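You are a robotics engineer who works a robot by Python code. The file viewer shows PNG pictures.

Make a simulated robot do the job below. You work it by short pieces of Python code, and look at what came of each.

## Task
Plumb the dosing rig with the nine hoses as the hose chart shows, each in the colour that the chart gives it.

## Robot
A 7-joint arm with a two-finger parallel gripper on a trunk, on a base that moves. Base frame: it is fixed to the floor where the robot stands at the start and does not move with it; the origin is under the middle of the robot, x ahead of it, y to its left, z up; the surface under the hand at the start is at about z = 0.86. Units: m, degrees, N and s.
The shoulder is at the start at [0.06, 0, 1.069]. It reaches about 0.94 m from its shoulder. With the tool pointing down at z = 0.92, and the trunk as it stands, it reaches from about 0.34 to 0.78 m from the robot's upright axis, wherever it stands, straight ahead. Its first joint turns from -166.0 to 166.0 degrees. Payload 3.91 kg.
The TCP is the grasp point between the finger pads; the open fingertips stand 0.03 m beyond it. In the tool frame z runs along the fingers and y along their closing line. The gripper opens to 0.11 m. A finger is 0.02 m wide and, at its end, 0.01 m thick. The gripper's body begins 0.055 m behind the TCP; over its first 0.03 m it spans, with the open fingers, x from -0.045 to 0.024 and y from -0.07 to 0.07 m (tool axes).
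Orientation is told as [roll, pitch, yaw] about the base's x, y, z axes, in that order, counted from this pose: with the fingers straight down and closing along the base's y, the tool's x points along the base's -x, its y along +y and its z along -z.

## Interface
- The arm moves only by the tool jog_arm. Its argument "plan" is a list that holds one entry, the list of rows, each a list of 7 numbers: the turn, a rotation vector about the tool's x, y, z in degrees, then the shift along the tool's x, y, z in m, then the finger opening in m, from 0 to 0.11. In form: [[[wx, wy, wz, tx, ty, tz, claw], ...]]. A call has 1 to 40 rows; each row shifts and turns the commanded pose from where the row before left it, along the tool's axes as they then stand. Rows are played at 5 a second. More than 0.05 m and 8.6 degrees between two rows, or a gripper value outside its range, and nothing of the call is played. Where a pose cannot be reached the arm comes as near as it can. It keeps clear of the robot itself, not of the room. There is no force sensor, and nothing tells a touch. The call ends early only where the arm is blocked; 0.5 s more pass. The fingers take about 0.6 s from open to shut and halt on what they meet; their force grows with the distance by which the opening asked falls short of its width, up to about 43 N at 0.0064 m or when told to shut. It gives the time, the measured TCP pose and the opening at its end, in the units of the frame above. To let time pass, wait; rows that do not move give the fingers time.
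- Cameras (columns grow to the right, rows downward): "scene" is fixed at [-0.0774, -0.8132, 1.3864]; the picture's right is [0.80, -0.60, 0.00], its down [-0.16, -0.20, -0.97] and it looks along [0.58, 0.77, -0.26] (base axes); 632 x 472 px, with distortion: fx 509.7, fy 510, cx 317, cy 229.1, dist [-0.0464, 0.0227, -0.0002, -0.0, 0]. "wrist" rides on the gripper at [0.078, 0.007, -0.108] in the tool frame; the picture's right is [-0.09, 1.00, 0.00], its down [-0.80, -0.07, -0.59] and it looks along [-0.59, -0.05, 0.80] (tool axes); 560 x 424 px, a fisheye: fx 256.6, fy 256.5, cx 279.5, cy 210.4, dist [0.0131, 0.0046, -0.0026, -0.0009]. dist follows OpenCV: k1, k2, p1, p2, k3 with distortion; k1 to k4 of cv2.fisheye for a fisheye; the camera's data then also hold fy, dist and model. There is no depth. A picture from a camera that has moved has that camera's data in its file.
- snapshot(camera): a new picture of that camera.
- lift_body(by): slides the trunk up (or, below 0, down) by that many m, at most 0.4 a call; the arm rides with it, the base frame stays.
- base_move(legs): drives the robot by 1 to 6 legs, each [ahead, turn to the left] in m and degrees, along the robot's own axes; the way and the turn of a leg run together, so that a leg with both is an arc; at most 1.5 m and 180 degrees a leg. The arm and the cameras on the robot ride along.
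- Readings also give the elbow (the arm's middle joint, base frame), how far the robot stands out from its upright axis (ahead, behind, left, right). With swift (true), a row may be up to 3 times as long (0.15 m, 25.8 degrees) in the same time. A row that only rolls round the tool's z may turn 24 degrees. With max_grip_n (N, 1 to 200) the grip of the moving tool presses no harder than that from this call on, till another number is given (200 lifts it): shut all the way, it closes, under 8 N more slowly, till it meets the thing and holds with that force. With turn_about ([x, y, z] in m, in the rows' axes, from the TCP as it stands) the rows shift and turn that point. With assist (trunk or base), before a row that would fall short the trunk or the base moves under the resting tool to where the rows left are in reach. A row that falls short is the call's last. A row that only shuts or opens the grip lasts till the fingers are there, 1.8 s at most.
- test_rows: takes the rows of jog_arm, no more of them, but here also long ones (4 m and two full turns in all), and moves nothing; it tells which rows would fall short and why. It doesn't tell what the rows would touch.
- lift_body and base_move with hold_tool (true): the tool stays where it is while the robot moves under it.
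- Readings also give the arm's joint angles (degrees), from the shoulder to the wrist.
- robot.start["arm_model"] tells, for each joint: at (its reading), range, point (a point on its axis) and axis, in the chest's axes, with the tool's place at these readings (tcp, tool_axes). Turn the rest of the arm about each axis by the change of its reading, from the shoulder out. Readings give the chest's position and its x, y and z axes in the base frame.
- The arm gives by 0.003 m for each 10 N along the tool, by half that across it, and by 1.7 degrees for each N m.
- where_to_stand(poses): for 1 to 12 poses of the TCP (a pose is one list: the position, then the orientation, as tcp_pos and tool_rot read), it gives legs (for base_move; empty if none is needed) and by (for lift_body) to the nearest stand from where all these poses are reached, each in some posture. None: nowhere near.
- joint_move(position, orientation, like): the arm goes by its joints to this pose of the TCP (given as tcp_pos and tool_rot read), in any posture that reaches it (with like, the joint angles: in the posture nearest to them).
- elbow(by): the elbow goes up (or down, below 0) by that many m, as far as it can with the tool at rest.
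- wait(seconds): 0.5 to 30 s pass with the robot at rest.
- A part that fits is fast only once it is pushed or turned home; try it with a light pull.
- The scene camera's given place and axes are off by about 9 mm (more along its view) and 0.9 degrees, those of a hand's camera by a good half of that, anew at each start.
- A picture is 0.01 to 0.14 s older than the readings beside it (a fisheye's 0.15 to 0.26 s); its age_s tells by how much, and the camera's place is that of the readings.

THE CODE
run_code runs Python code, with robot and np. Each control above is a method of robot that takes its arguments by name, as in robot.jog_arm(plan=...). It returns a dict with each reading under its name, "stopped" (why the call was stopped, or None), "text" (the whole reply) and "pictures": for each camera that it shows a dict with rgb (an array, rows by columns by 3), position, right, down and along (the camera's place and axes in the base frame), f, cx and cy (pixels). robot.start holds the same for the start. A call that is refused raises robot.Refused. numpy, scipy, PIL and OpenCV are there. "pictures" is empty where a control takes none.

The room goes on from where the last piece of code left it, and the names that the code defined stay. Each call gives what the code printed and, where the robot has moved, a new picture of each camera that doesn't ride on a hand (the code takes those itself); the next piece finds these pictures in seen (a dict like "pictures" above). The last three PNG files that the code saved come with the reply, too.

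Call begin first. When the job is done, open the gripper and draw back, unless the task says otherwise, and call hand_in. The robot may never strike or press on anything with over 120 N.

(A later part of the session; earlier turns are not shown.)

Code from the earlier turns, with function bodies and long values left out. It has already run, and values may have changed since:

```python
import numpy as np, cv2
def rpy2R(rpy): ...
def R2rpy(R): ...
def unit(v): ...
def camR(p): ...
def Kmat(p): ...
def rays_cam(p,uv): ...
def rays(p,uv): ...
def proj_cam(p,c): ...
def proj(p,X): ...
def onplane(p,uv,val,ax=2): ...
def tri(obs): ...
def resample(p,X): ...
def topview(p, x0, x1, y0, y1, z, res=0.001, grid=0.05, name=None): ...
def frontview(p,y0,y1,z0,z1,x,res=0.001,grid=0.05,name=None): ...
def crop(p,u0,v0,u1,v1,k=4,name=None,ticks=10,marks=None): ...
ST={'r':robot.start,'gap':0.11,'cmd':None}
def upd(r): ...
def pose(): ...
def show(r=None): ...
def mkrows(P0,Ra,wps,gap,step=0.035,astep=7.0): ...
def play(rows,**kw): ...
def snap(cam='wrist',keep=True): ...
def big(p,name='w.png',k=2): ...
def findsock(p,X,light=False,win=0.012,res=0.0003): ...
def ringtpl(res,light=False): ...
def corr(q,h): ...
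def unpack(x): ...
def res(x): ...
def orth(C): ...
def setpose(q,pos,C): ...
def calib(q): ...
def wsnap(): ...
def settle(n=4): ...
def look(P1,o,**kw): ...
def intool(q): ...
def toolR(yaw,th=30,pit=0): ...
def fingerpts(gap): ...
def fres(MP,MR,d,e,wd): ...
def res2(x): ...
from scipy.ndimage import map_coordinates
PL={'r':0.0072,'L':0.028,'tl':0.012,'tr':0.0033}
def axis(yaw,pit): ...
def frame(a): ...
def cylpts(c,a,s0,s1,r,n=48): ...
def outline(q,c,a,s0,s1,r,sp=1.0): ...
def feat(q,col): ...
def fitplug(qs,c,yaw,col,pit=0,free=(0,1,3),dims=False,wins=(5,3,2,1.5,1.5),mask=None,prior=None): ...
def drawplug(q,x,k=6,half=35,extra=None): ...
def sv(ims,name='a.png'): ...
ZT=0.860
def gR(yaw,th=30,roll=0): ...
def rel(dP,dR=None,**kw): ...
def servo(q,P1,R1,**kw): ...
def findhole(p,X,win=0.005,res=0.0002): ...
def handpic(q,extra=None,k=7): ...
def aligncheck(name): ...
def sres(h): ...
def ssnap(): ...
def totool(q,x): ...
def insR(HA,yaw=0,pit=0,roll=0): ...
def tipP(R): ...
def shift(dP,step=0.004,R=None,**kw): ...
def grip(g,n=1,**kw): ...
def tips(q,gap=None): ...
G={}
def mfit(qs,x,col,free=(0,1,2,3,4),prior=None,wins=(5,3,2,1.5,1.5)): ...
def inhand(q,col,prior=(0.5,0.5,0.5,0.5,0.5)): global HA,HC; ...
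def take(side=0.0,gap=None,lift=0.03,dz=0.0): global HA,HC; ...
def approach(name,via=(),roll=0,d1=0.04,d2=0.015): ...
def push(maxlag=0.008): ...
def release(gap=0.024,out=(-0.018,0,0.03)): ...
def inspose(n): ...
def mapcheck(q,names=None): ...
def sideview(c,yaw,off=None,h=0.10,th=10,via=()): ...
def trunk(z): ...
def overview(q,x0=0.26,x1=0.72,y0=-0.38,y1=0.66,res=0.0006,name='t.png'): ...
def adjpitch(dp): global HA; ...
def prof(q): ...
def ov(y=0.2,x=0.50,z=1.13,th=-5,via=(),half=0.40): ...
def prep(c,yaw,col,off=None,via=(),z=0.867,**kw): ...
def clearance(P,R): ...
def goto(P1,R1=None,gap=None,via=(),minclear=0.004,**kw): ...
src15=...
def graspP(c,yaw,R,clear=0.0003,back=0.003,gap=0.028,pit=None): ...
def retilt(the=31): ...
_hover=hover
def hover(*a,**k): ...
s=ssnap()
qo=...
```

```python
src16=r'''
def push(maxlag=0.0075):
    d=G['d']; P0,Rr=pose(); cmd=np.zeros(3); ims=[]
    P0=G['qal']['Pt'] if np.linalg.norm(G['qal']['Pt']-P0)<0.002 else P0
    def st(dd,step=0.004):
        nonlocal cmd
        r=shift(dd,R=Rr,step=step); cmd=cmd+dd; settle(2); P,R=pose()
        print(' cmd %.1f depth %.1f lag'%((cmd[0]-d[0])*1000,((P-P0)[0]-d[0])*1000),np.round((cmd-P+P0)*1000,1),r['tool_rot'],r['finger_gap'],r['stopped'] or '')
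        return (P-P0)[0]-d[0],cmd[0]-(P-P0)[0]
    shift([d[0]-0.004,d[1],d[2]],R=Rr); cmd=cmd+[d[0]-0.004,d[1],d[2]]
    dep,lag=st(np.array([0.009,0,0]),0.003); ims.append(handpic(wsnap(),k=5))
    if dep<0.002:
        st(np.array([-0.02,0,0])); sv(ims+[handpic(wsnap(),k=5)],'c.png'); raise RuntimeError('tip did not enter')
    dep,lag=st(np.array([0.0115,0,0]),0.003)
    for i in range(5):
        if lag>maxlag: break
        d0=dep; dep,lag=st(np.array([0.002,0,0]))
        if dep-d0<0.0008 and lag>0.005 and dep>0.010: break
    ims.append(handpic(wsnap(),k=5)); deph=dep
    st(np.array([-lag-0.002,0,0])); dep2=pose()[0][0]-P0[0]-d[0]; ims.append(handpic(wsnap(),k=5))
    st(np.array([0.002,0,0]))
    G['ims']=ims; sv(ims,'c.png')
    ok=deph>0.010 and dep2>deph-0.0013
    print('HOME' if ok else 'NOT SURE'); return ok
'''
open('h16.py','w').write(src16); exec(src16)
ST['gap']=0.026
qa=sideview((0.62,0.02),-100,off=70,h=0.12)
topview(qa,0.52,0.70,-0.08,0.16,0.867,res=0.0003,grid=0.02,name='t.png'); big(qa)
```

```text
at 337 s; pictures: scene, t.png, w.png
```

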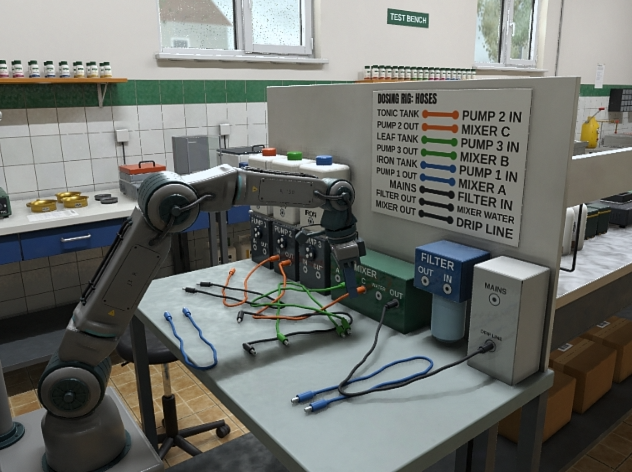

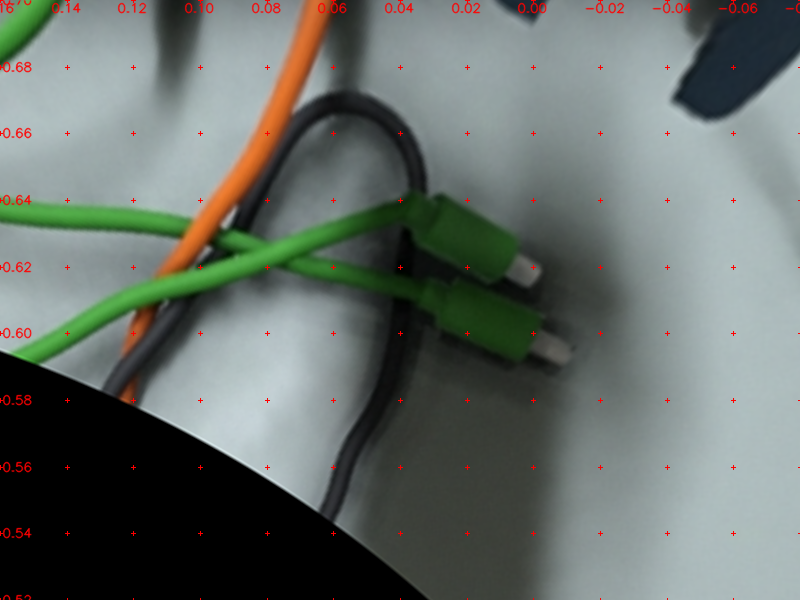

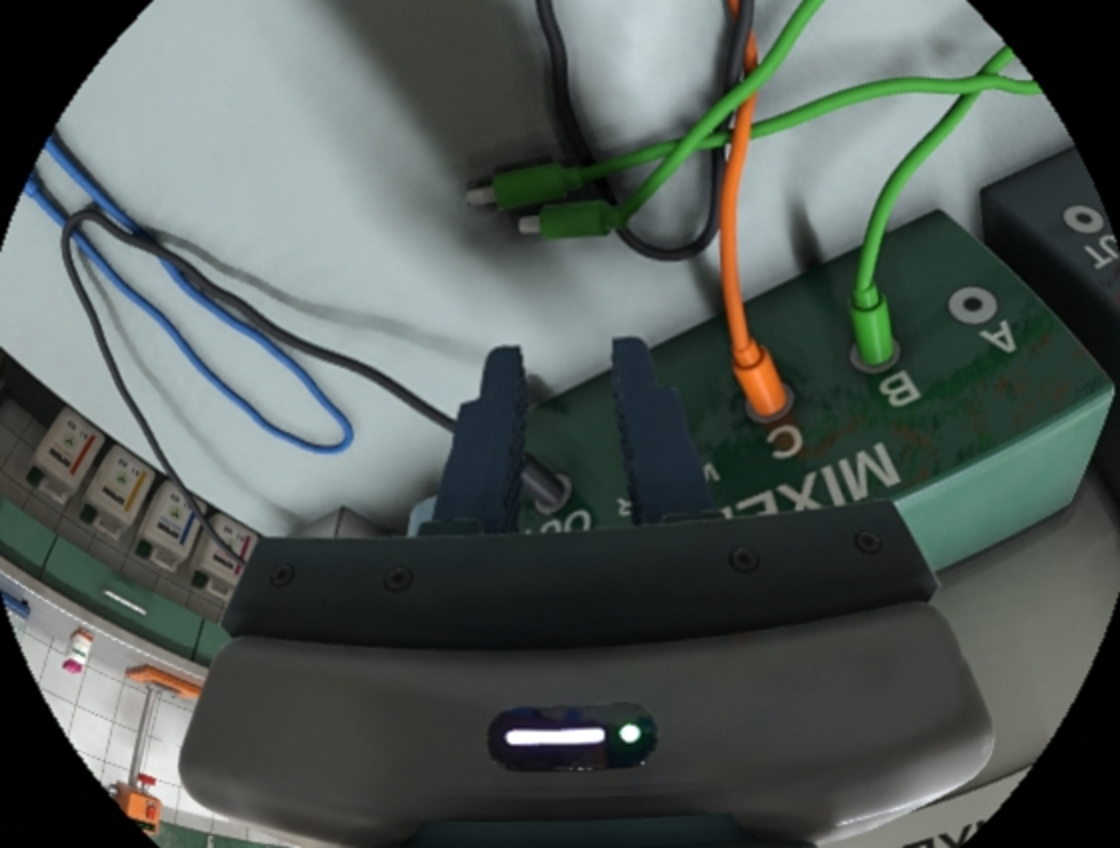

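```python
src17=r'''
def hosefit(qs,p,dirdeg,col,zr=(0.862,0.93),span=0.012,L=0.008):
    """lateral offset and height of a hose piece near p from several views"""
    a=axis(dirdeg,0); n=axis(dirdeg+90,0); zs=np.arange(zr[0],zr[1],0.001); os_=np.arange(-span,span+1e-6,0.0005); sc=0
    for q in qs:
        f=feat(q,col); tot=0
        Z,O,S_=np.meshgrid(zs,os_,np.linspace(-L,L,5),indexing='ij')
        X=np.array([p[0],p[1],0])+O[...,None]*n+S_[...,None]*a+Z[...,None]*np.array([0,0,1.])
        def val(X):
            uv=proj(q,X.reshape(-1,3)); return map_coordinates(f,[uv[:,1],uv[:,0]],order=1).reshape(Z.shape).mean(2)
        w=unit(np.cross(a,np.array([p[0],p[1],0.88])-q['position']))
        sc=sc+(val(X)+val(X+w*0.002)+val(X-w*0.002))/3-0.5*(val(X+w*0.0055)+val(X-w*0.0055))
    i,j=np.unravel_index(sc.argmax(),sc.shape)
    return np.array([p[0],p[1],0])+os_[j]*n+[0,0,zs[i]],float(sc[i,j]/len(qs))
def pinchhover(p,yaw,col,pre=(),th=5,gap=0.022,h=0.075,via=()):
    ST['gap']=gap; R=gR(yaw,th)
    P,Rn=pose()
    if not via and P[2]<0.95: via=[((min(P[0],0.60),P[1],0.99),Rn)]
    goto(np.array([p[0],p[1],ZT+h])-R@[0,0,0.03],R,via=via,fix=0); settle(); q=wsnap()
    X,s=hosefit(list(pre)+[q],p,yaw,col); print('hose at',X,round(s,2)); show()
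    G.update(q=q,X=X,R=R)
    im=topview(q,p[0]-0.07,p[0]+0.07,p[1]-0.09,p[1]+0.09,X[2],res=0.0003,grid=0.02)
    cv2.drawMarker(im,(int((p[1]+0.09-X[1])/0.0003),int((p[0]+0.07-X[0])/0.0003)),(255,0,255),cv2.MARKER_TILTED_CROSS,14,2)
    sv([im,q['rgb']]); return q
def pinch(below=0.008,lift=0.0):
    X,R,q=G['X'],G['R'],G['q']; zt=max(ZT+0.0025,X[2]-below)
    Pg=X-R[:,2]*(0.03-(X[2]-zt)); 
    servo(q,Pg+[0,0,0.02],R,step=0.02); rel([0,0,-0.02],step=0.008); settle(); qq=wsnap(); print('off',np.round((qq['Pt']-Pg)*1000,1))
    grip(0.0,max_grip_n=20); settle(); show(); G['qp']=wsnap(); sv([qq['rgb'],G['qp']['rgb']])
'''
open('h17.py','w').write(src17); exec(src17)
qh=pinchhover((0.588,0.158),-62,'g',pre=[qo,ssnap()])
```

```text
hose at [0.5827 0.1552 0.888 ] 0.56
t 339.9 tcp [0.5875, 0.1616, 0.9649] rot [0.1, -5.0, -62.4] gap 0.0223 q [6.3, 20.3, 12.9, 85.3, -9.5, 73.1, 70.7] elb [0.2314, 0.1376, 1.2235] base [0.0095, 0.1493, -0.1] trunk [-0.325, 0.285]
at 340 s; pictures: scene, a.png
```

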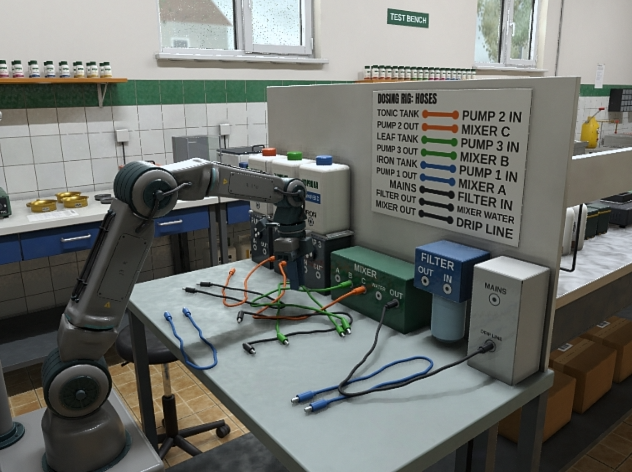

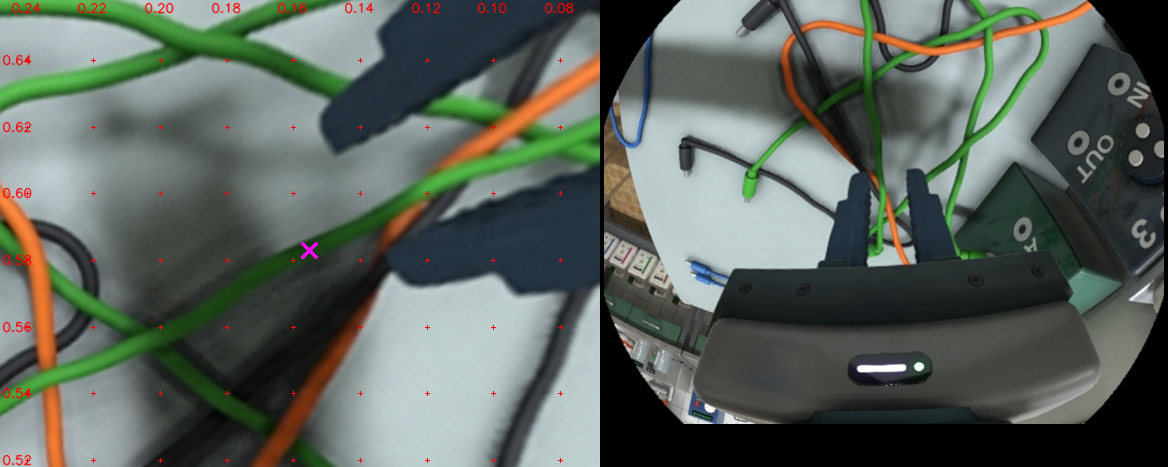

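```python
grip(0.015)
G['X']=G['X']+axis(-62,0)*(-0.012)
pinch(below=0.008)
```

```text
off [-0.2  0.4  0. ]
t 345.2 tcp [0.5761, 0.1671, 0.91] rot [0.0, -5.1, -61.9] gap 0.0053 q [7.4, 21.0, 14.8, 93.7, -11.0, 64.4, 72.8] elb [0.2374, 0.1356, 1.2218] base [0.0095, 0.1493, -0.1] trunk [-0.325, 0.285]
at 345 s; pictures: scene, a.png
```

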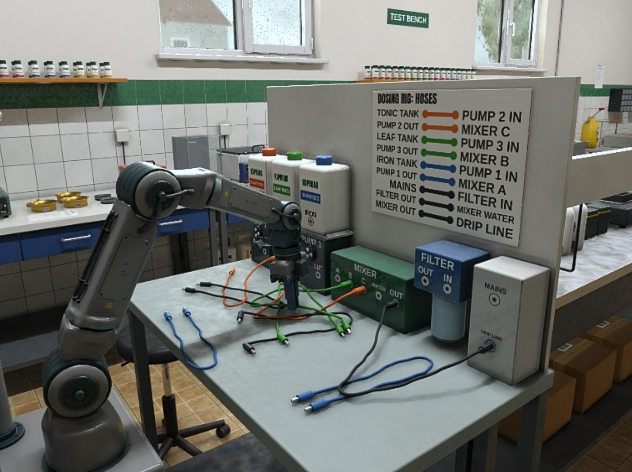

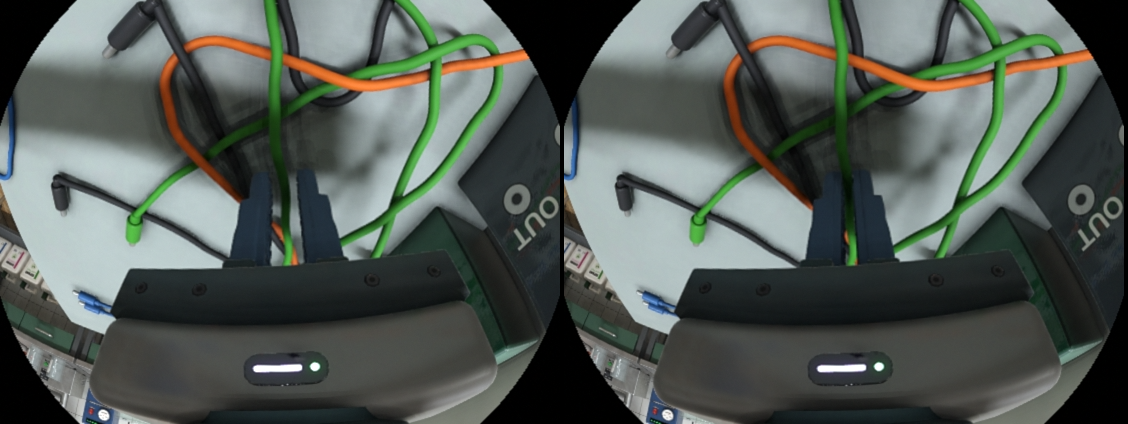

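```python
goto((0.572,0.165,0.965),gR(-62,12),step=0.015,fix=0)
goto((0.535,0.135,0.965),gR(-78,12),step=0.015,fix=0); settle()
s=ssnap(); crop(s,180,240,420,400,k=4,name='s.png'); big(wsnap())
```

```text
at 349 s; pictures: scene, s.png, w.png
```

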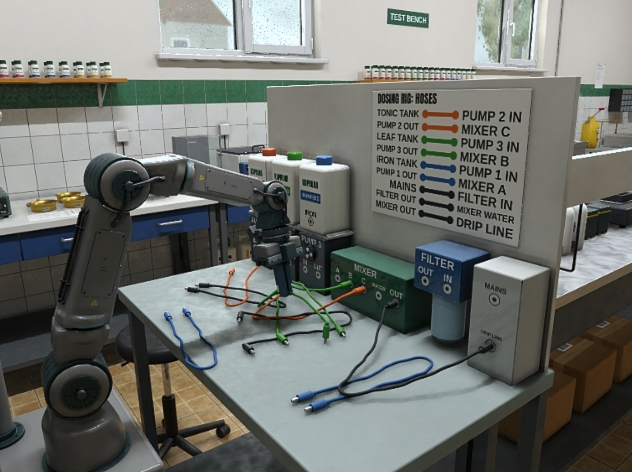

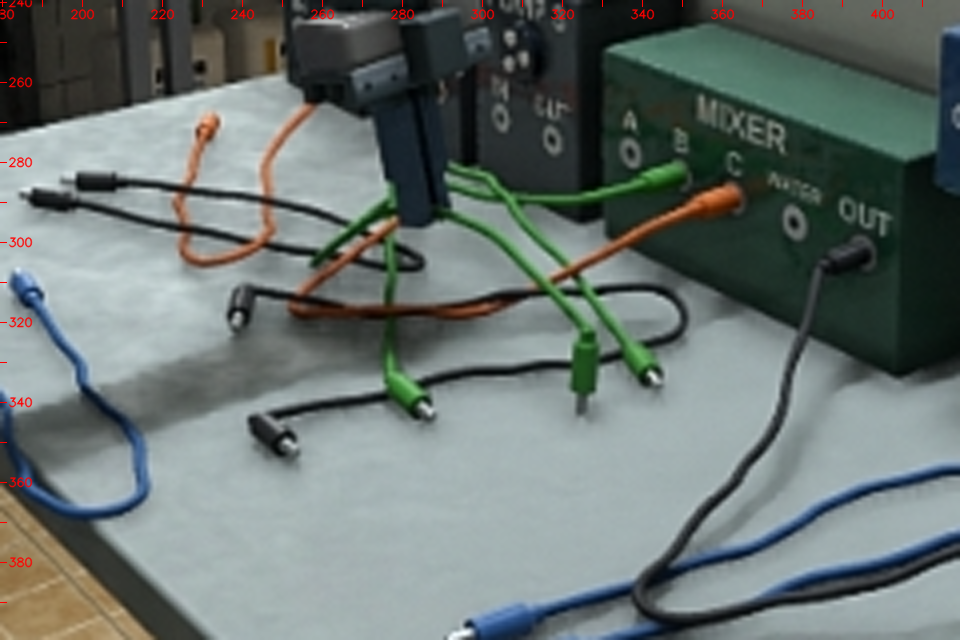

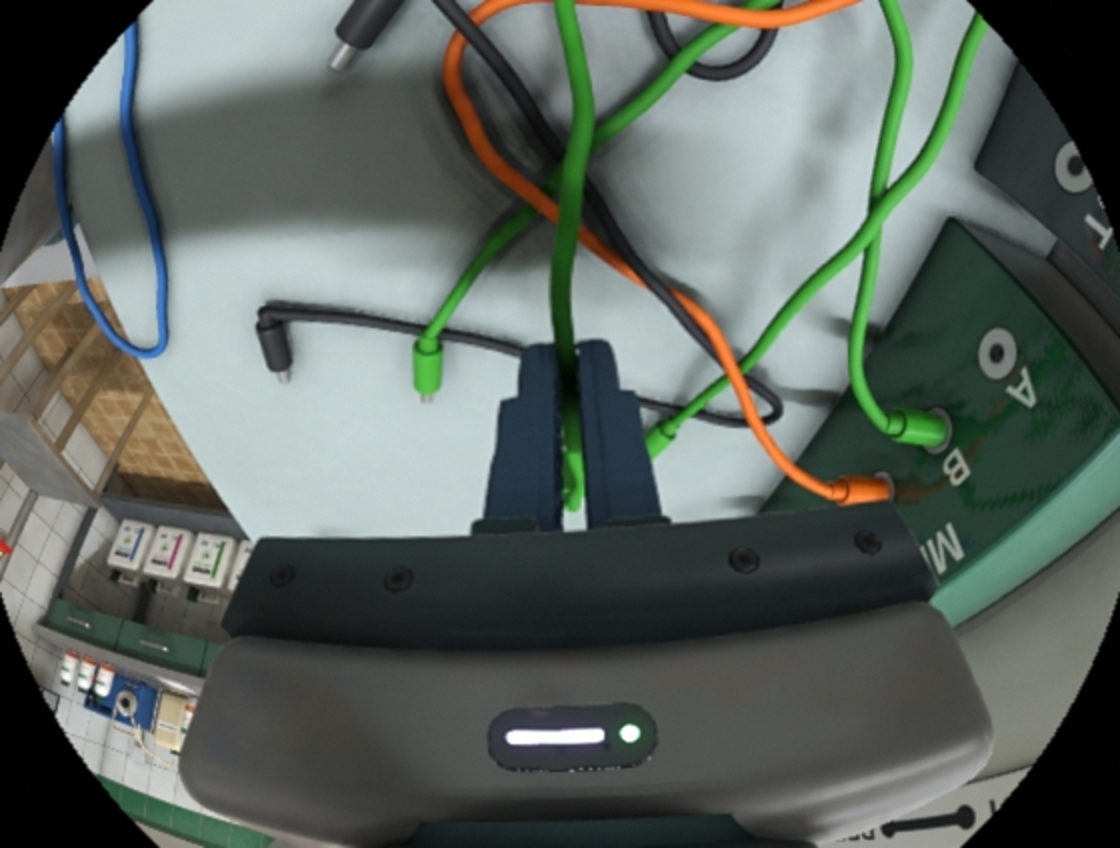

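```python
goto((0.505,0.118,0.918),gR(-80,8),step=0.008,fix=0); settle()
grip(0.02,max_grip_n=200); rel([0,0,0.06],step=0.02)
qa=sideview((0.54,0.0),0,off=-45,h=0.11)
topview(qa,0.46,0.66,-0.10,0.14,0.867,res=0.0003,grid=0.02,name='t.png');
```

```text
at 356 s; pictures: scene, t.png
```

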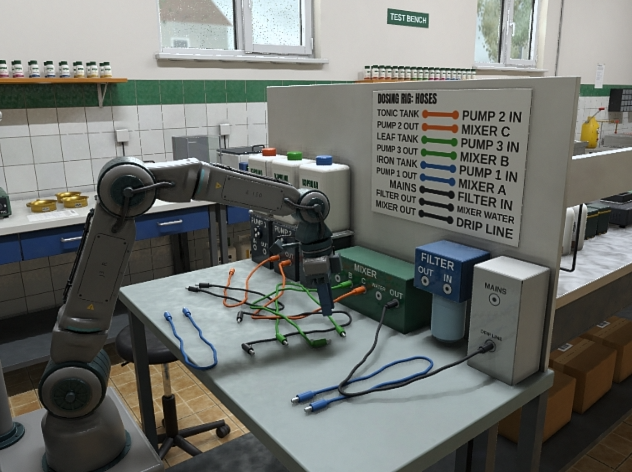

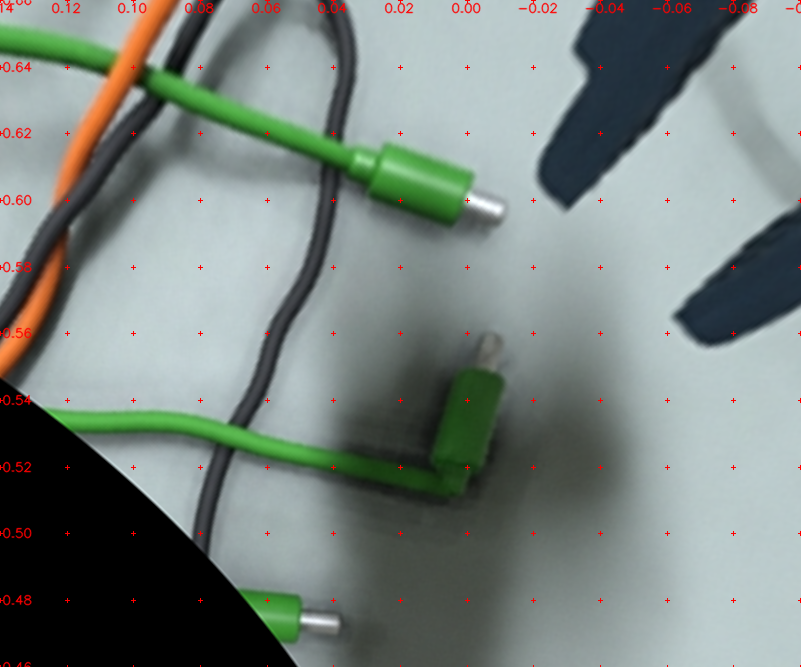

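```python
qv=look((0.56,0.22,1.04),gR(0,15)); qv2=look((0.60,0.22,1.08),gR(0,-8))
s=ssnap()
for p_,d_,c_ in (((0.66,0.243),90,'g'),((0.63,0.243),-65,'g'),((0.60,0.243),30,'o'),((0.645,0.303),50,'o'),((0.665,0.158),-65,'g'),((0.64,0.158),80,'g')):
    print(p_,hosefit([qv,qv2,s],p_,d_,c_,span=0.016))
big(qv)
hover((0.535,0.0,0.867),-15,'g',pre=[qa],via=[((0.54,0.02,1.02),gR(-10,20))])
```

```text
t 359.0 tcp [0.5604, 0.2199, 1.0404] rot [0.0, -15.0, 0.1] gap 0.0261 q [7.3, 9.3, 19.2, 89.1, -6.5, 67.6, 12.8] elb [0.1635, 0.1498, 1.2529] base [0.0095, 0.1493, -0.1] trunk [-0.325, 0.285]  
t 361.2 tcp [0.6009, 0.2188, 1.0788] rot [0.0, 8.2, -0.2] gap 0.0261 q [3.2, 32.3, 21.8, 49.0, -9.6, 108.3, 13.9] elb [0.2993, 0.1485, 1.1833] base [0.0095, 0.1493, -0.1] trunk [-0.325, 0.285]  
(0.66, 0.243) (array([0.6465, 0.243 , 0.901 ]), 0.41631820797920227)
(0.63, 0.243) (array([0.6232, 0.2398, 0.897 ]), 0.5248181223869324)
(0.6, 0.243) (array([0.5958, 0.2504, 0.884 ]), 0.6269041895866394)
(0.645, 0.303) (array([0.6431, 0.3046, 0.897 ]), 0.5890984535217285)
(0.665, 0.158) (array([0.6505, 0.1512, 0.909 ]), 0.3321191966533661)
(0.64, 0.158) (array([0.6252, 0.1606, 0.904 ]), 0.502369225025177)
multi [  0.5348  -0.0013   0.8653 -15.8694  15.494 ] 0.37 [92, 80, 82]
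last  [  0.5351  -0.0016   0.8653 -15.9665  15.494 ] 0.16 [80]
t 365.4 tcp [0.5224, 0.0025, 0.9091] rot [0.1, -30.0, -16.4] gap 0.0261 q [28.2, 4.6, 10.7, 120.4, 0.0, 25.1, -1.6] elb [0.1304, 0.1212, 1.2545] base [0.0095, 0.1493, -0.1] trunk [-0.325, 0.285]
at 365 s; pictures: scene, w.png, a.png
```

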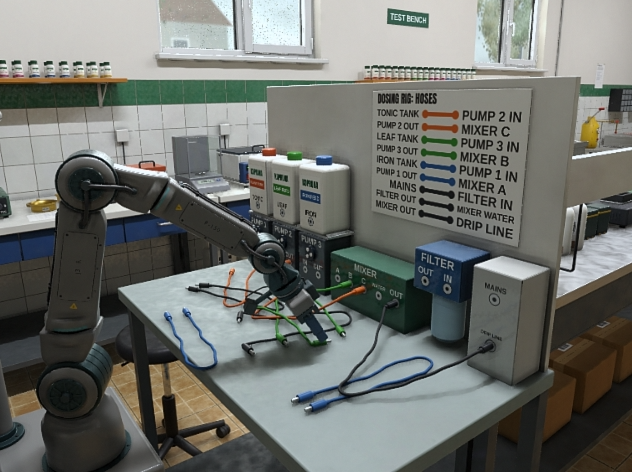

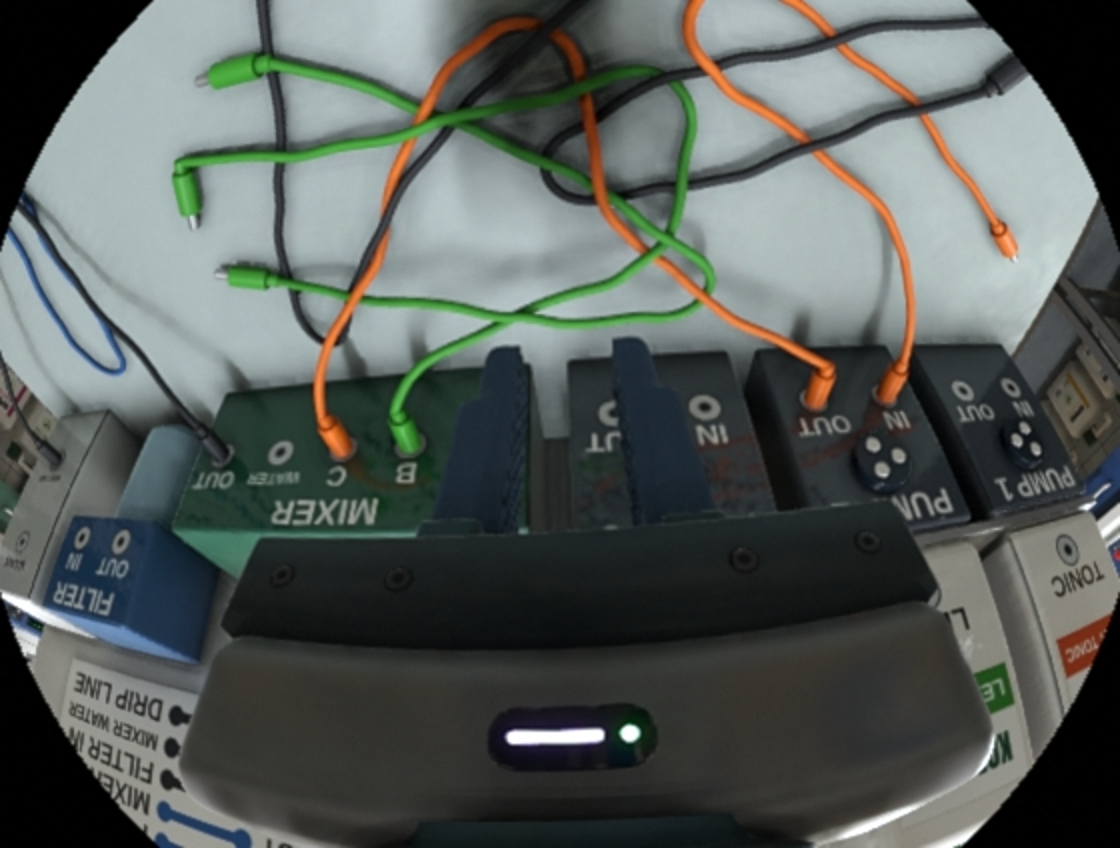

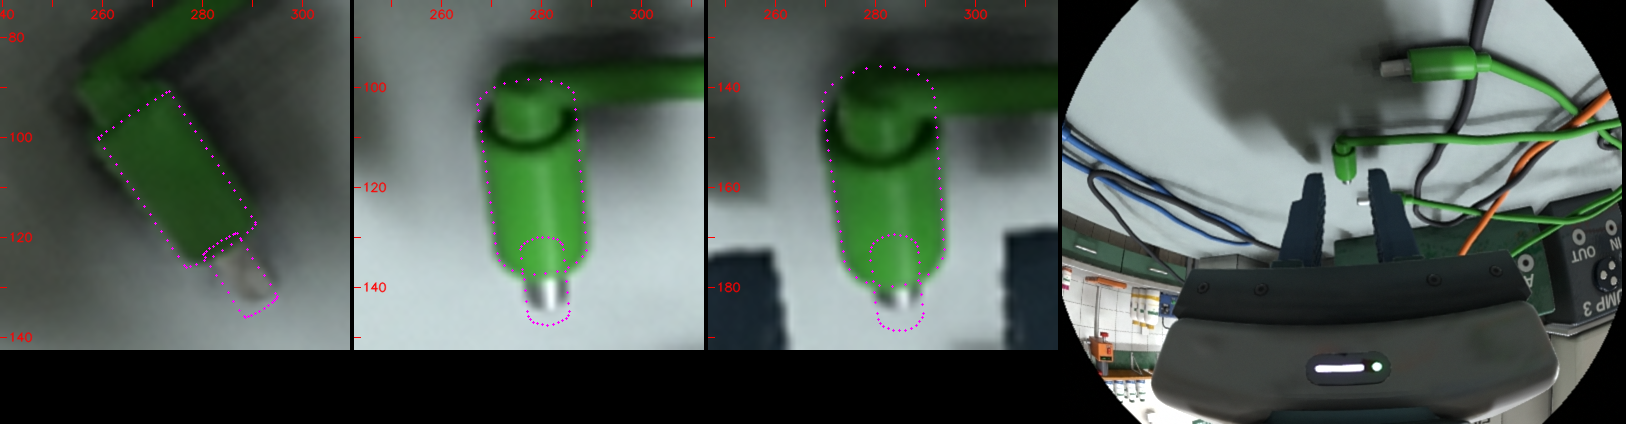

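```python
src18=r'''
def mfit(qs,x,col,free=(0,1,2,3,4),prior=None,wins=(5,3,2,1.5,1.5)):
    qs=list(qs); ms=[tips(q) for q in qs]; it={'i':0}
    def mask(uv):
        i=it['i']%len(qs); it['i']+=1; m=ms[i](uv)
        if G.get('norear'):
            a=axis(x[3],x[4]); r_,f_=proj(qs[i],[x[:3]-a*0.011,x[:3]+a*0.013]); m=m&((uv-r_)@unit(f_-r_)>0)
        return m
    return fitplug(qs,x[:3],x[3],col,pit=x[4],free=free,mask=mask,prior=prior,wins=wins)
def setrest(pit=0.0,norear=True):
    x=G['x'].copy(); x[4]=pit; x[2]=0.867+0.013*np.sin(np.radians(-pit)); G['norear']=norear; G['pit']=pit
    xs=[mfit([q],x,G['col'],free=(0,1,3)) for q in G['qs']]
    for y,e,n in xs: print(y[:5],round(e,2),n)
    G['x']=xs[-1][0]; sv([drawplug(q,y[0],k=5) for q,y in zip(G['qs'],xs)],'d.png')
'''
open('h18.py','w').write(src18); exec(src18)
setrest(0); take(); G['norear']=False
crop(qv,230,40,400,190,k=7,name='b.png');
```

```text
[  0.5336   0.0002   0.867  -17.1198   0.    ] 0.1 [73]
[  0.5354  -0.0013   0.867  -16.8467   0.    ] 0.1 [67]
[  0.5358  -0.0018   0.867  -16.7653   0.    ] 0.12 [66]
down: off by [ 0.5  0.5 -0.5]
x3 [  0.5355  -0.0009   0.867  -16.7064   0.    ] 0.23 [60]
in tool [ 0.0009 -0.      0.0269] [-0.8659 -0.0074  0.5001]
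t 369.9 tcp [0.5223, 0.0038, 0.9196] rot [-0.1, -30.2, -16.7] gap 0.0131 q [27.7, 3.6, 10.3, 119.5, -0.2, 26.9, -0.9] elb [0.1225, 0.1278, 1.2588] base [0.0095, 0.1493, -0.1] trunk [-0.325, 0.285]  
in hand change mm [ 0.3  0.  -0. ] pitch -0.7 0.24 [18]
at 370 s; pictures: scene, d.png, a.png, b.png
```

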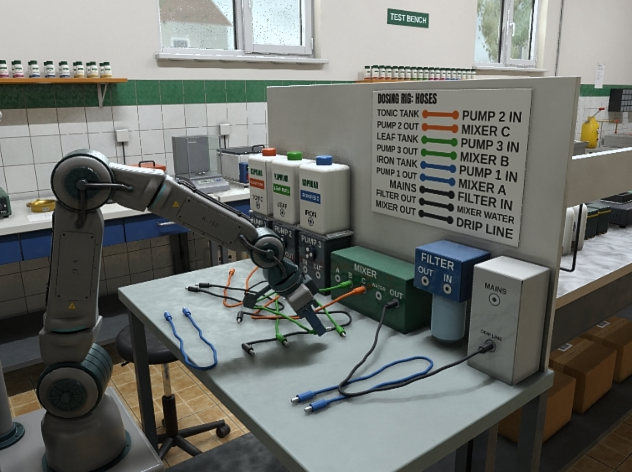

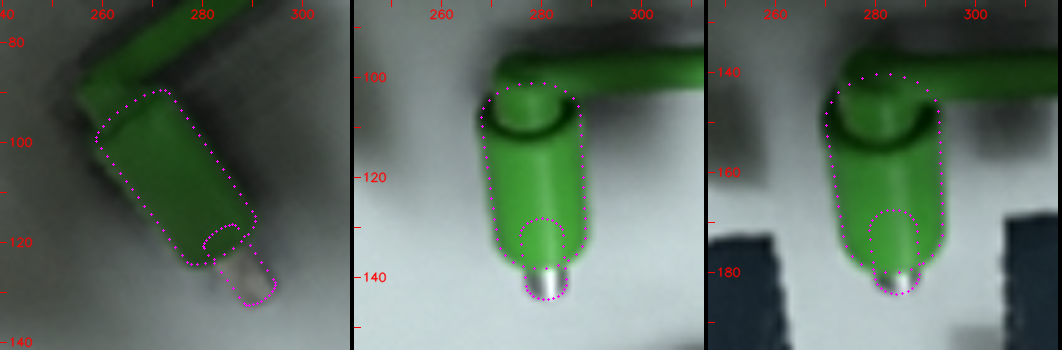

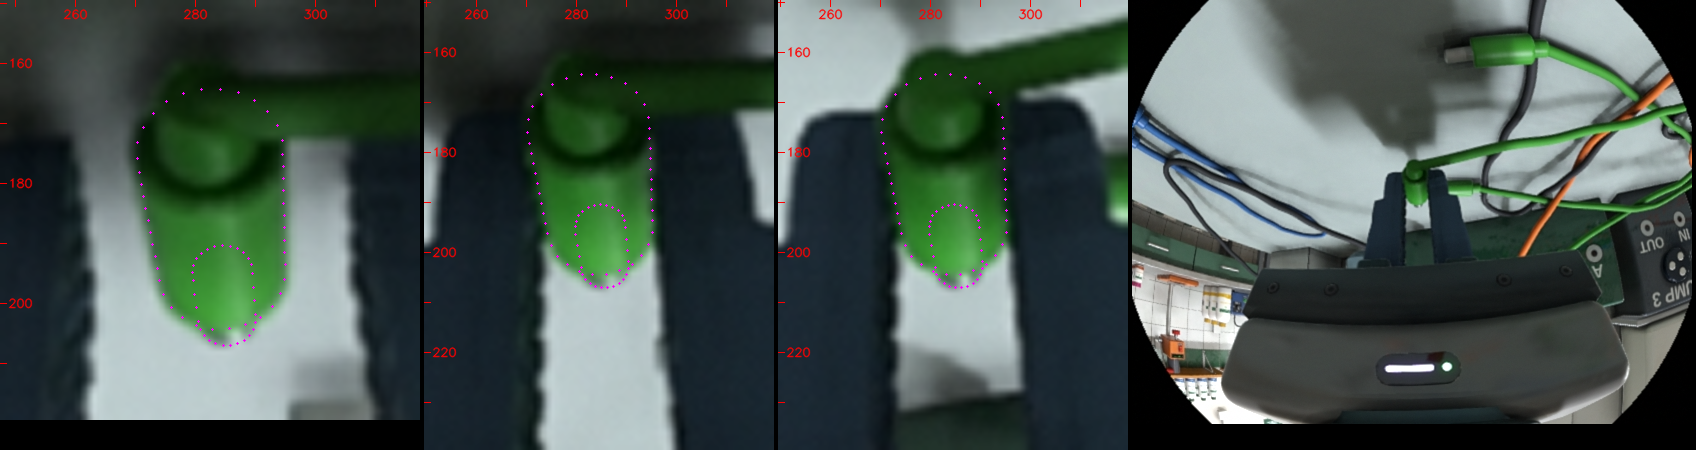

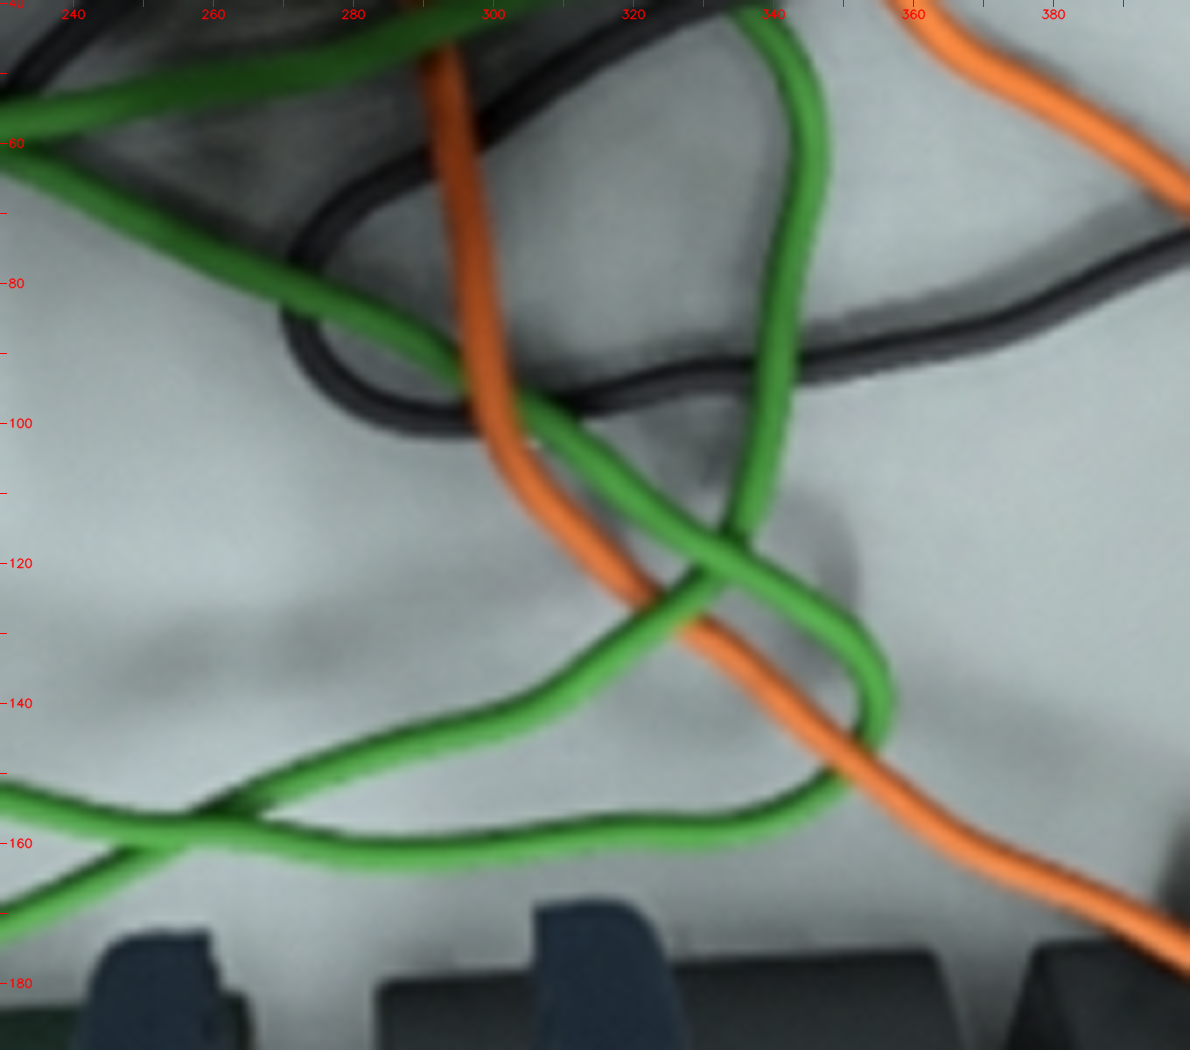

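```python
goto((0.57,0.22,1.04),gR(-10,30),via=[((0.52,0.05,1.0),gR(-17,30))],step=0.025,fix=0)
approach('P3OUT',via=[((0.635,0.243,0.98),gR(0,30))],d1=0.035,d2=0.022)
s=ssnap(); crop(s,140,220,440,420,k=4,name='s.png');
```

```text
P3OUT hole-map [0.  0.4 0.6] score 0.97 hole-tip [34.7  0.2  1.1] axis yaw 0.3 pitch 0.1
P3OUT hole-map [0.  0.4 0. ] score 0.96 hole-tip [22.6  0.4 -0.2] axis yaw -0.2 pitch -0.2
t 376.0 tcp [0.6536, 0.2429, 0.9381] rot [0.3, -29.8, -0.4] gap 0.0134 q [10.5, 20.9, 27.8, 95.4, -25.8, 39.0, 29.6] elb [0.2319, 0.1341, 1.224] base [0.0095, 0.1493, -0.1] trunk [-0.325, 0.285]  
in hand change mm [-0.3  0.  -0. ] pitch 3.6 0.65 [19]
at 376 s; pictures: scene, b.png, s.png
```

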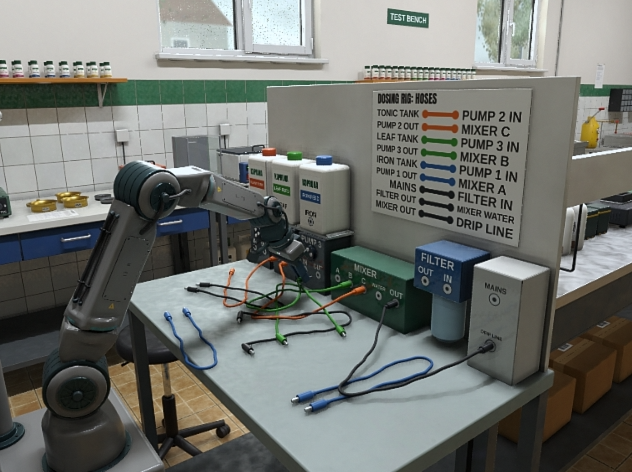

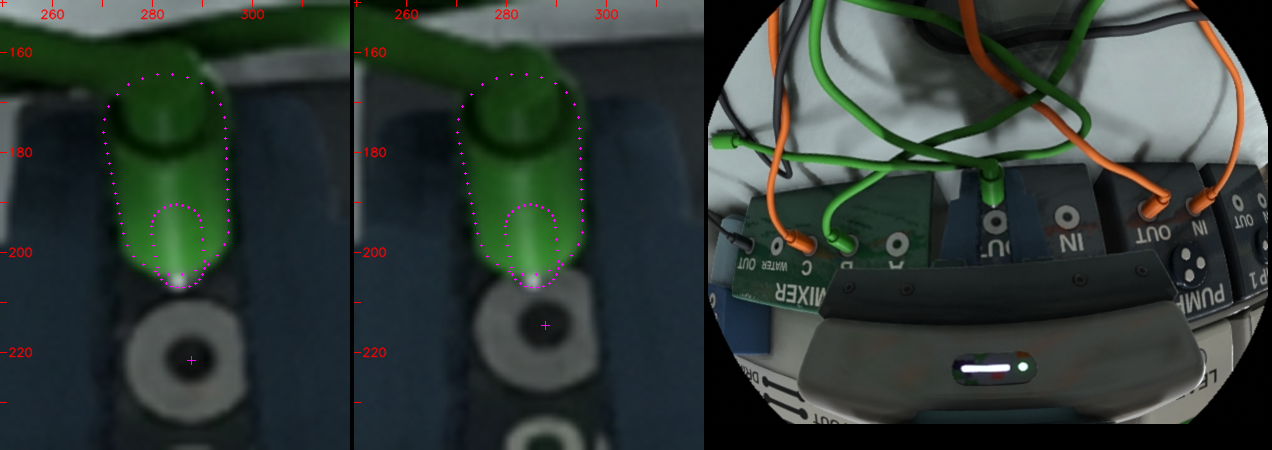

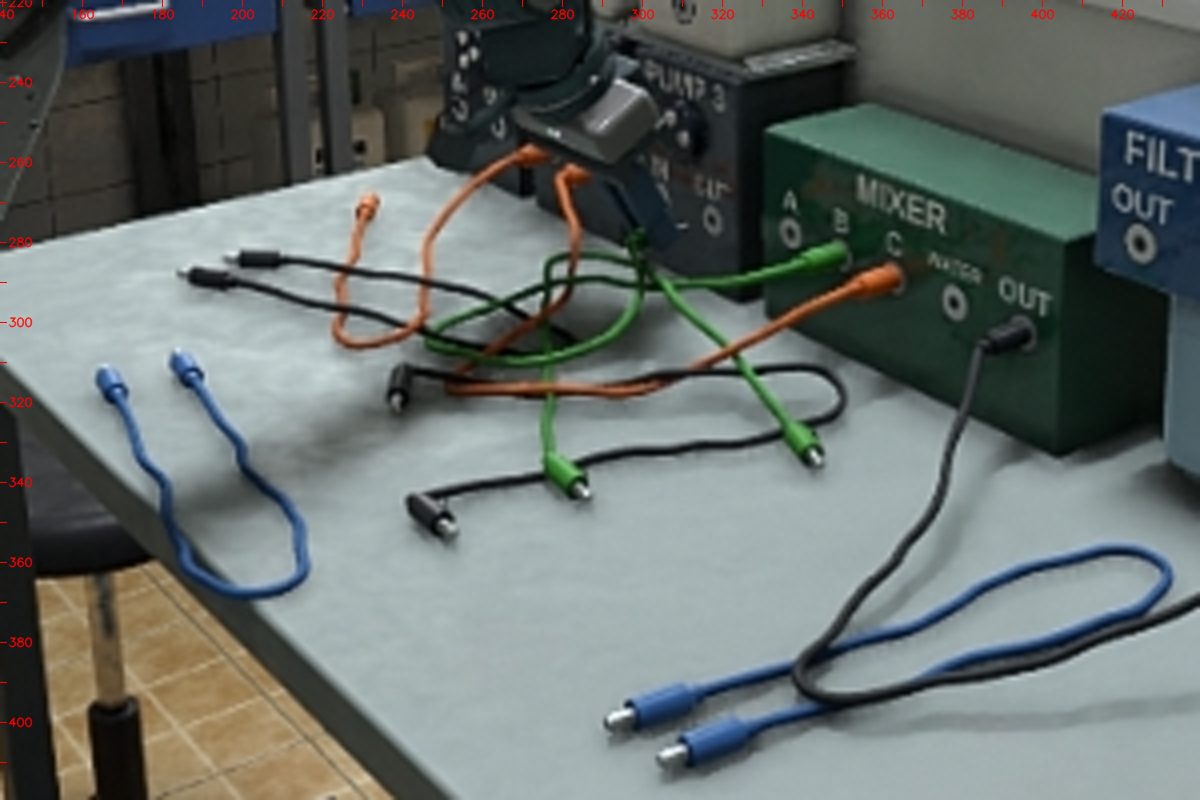

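```python
if push():
    release(); ST['gap']=0.11; qo=ov(0.17,z=1.11,th=-5,x=0.53)
```

```text
cmd 5.0 depth 3.3 lag [1.7 0.5 0.2] [0.3, -29.6, -0.1] 0.0134 
 cmd 16.5 depth 13.5 lag [ 3.   0.7 -0.7] [0.3, -29.1, -0.1] 0.0134 
 cmd 18.5 depth 13.6 lag [ 4.9  0.7 -0.8] [0.2, -28.9, -0.1] 0.0134 
 cmd 20.5 depth 13.8 lag [ 6.7  0.7 -1. ] [0.3, -28.6, -0.1] 0.0134 
 cmd 11.8 depth 13.1 lag [-1.3  0.7 -0.2] [0.3, -29.8, -0.2] 0.0134 
 cmd 13.8 depth 13.1 lag [ 0.7  0.8 -0.2] [0.4, -29.8, -0.2] 0.0134 
HOME
seated: centre off mm [3.8 0.6 0. ] 0.4 [58]
at 390 s; pictures: scene, c.png, t.png
```

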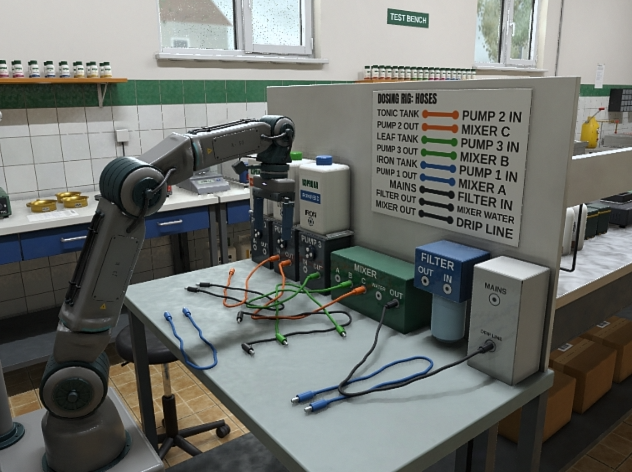

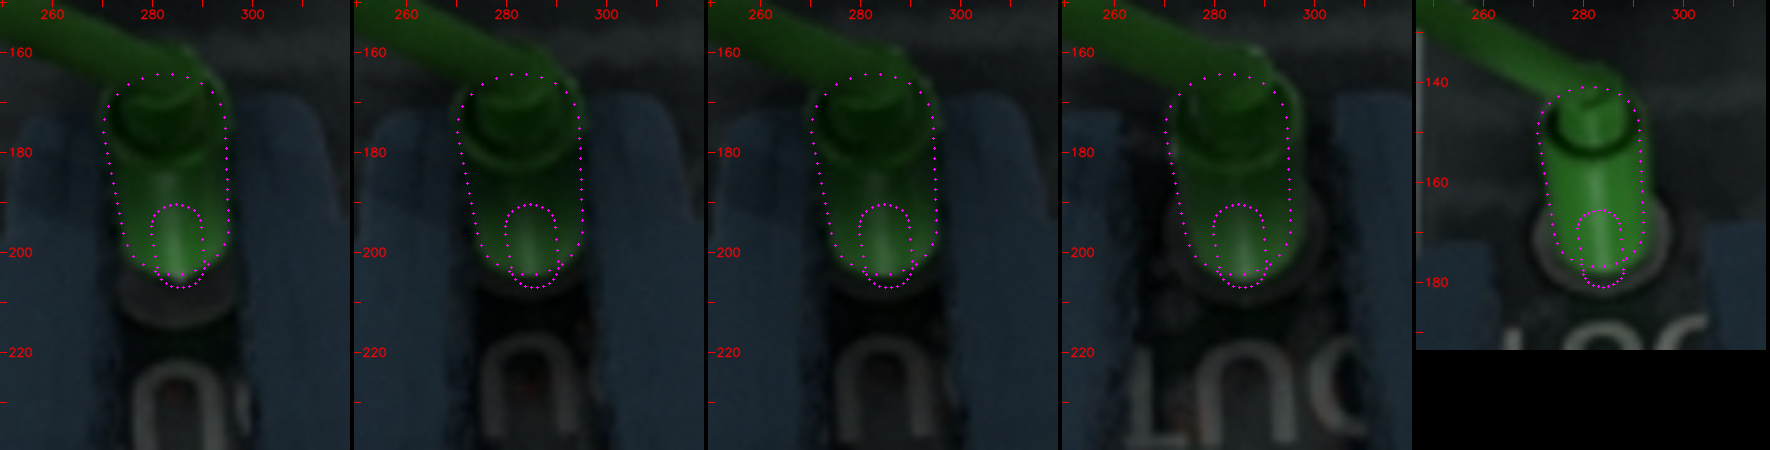

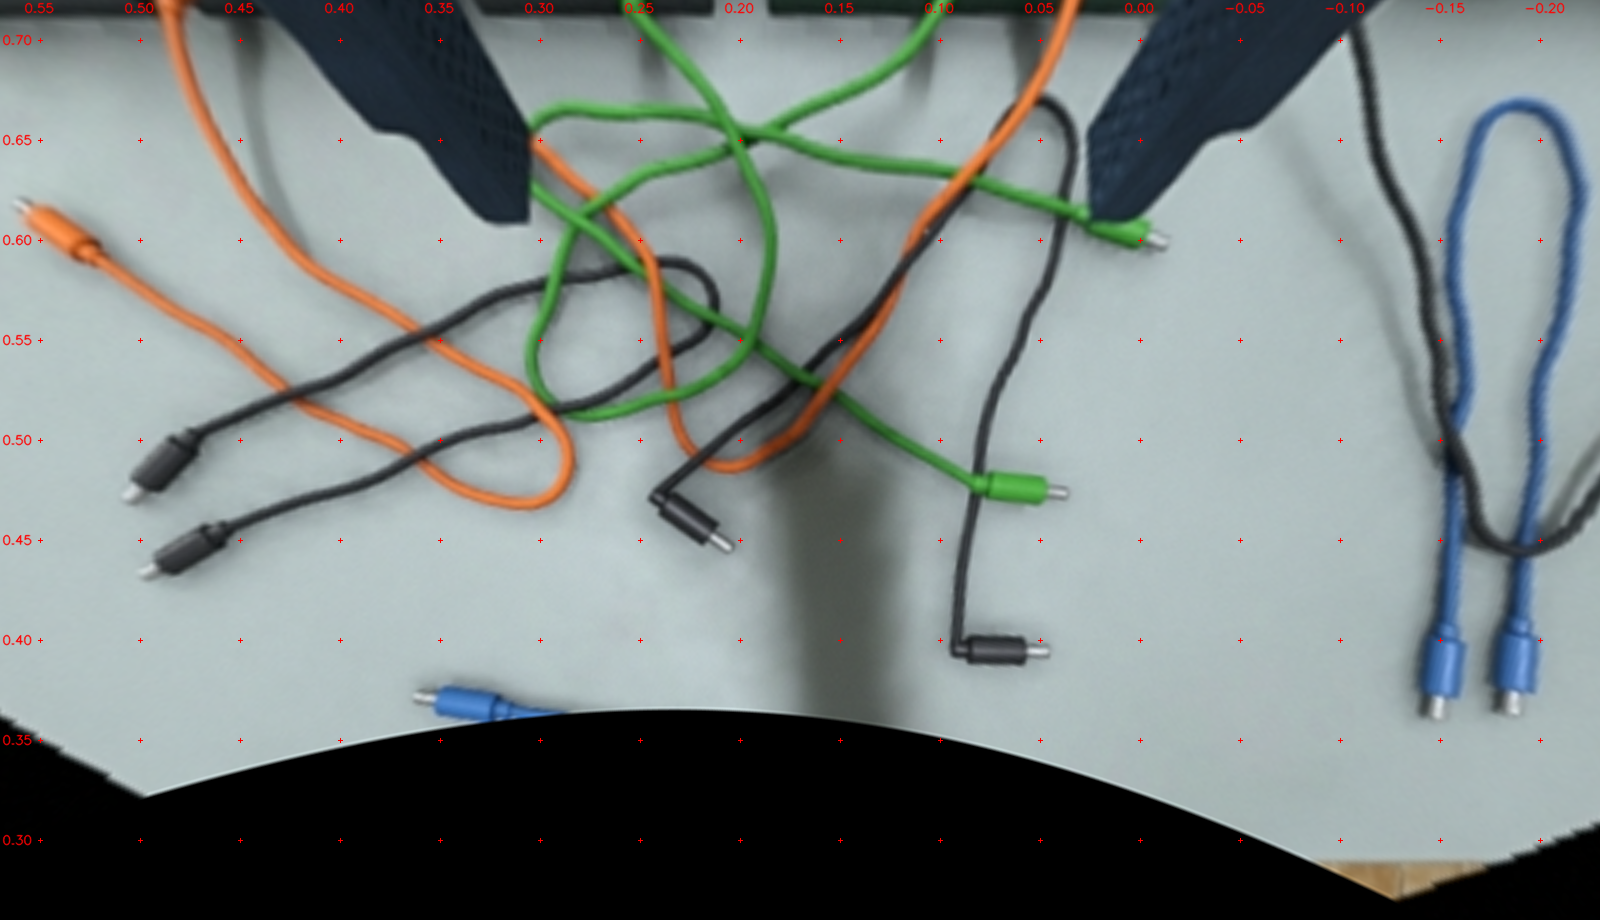

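```python
ST['gap']=0.026; trunk(0.95); G['norear']=True
prep((0.461,0.225),-125,'k')
```

```text
multi [   0.4602    0.2269    0.8691 -126.2103   -0.5198] 0.24 [82, 67, 64]
last  [   0.4604    0.2267    0.8691 -126.1123   -0.5198] 0.18 [64]
t 399.4 tcp [0.4678, 0.2387, 0.9105] rot [-0.1, -30.1, -126.8] gap 0.0257 q [-6.8, 26.4, 17.5, 103.4, -22.0, 79.7, 160.5] elb [0.2661, 0.1809, 1.276] base [0.0095, 0.1493, -0.1] trunk [-0.395, 0.215]
at 399 s; pictures: scene, t.png, a.png
```

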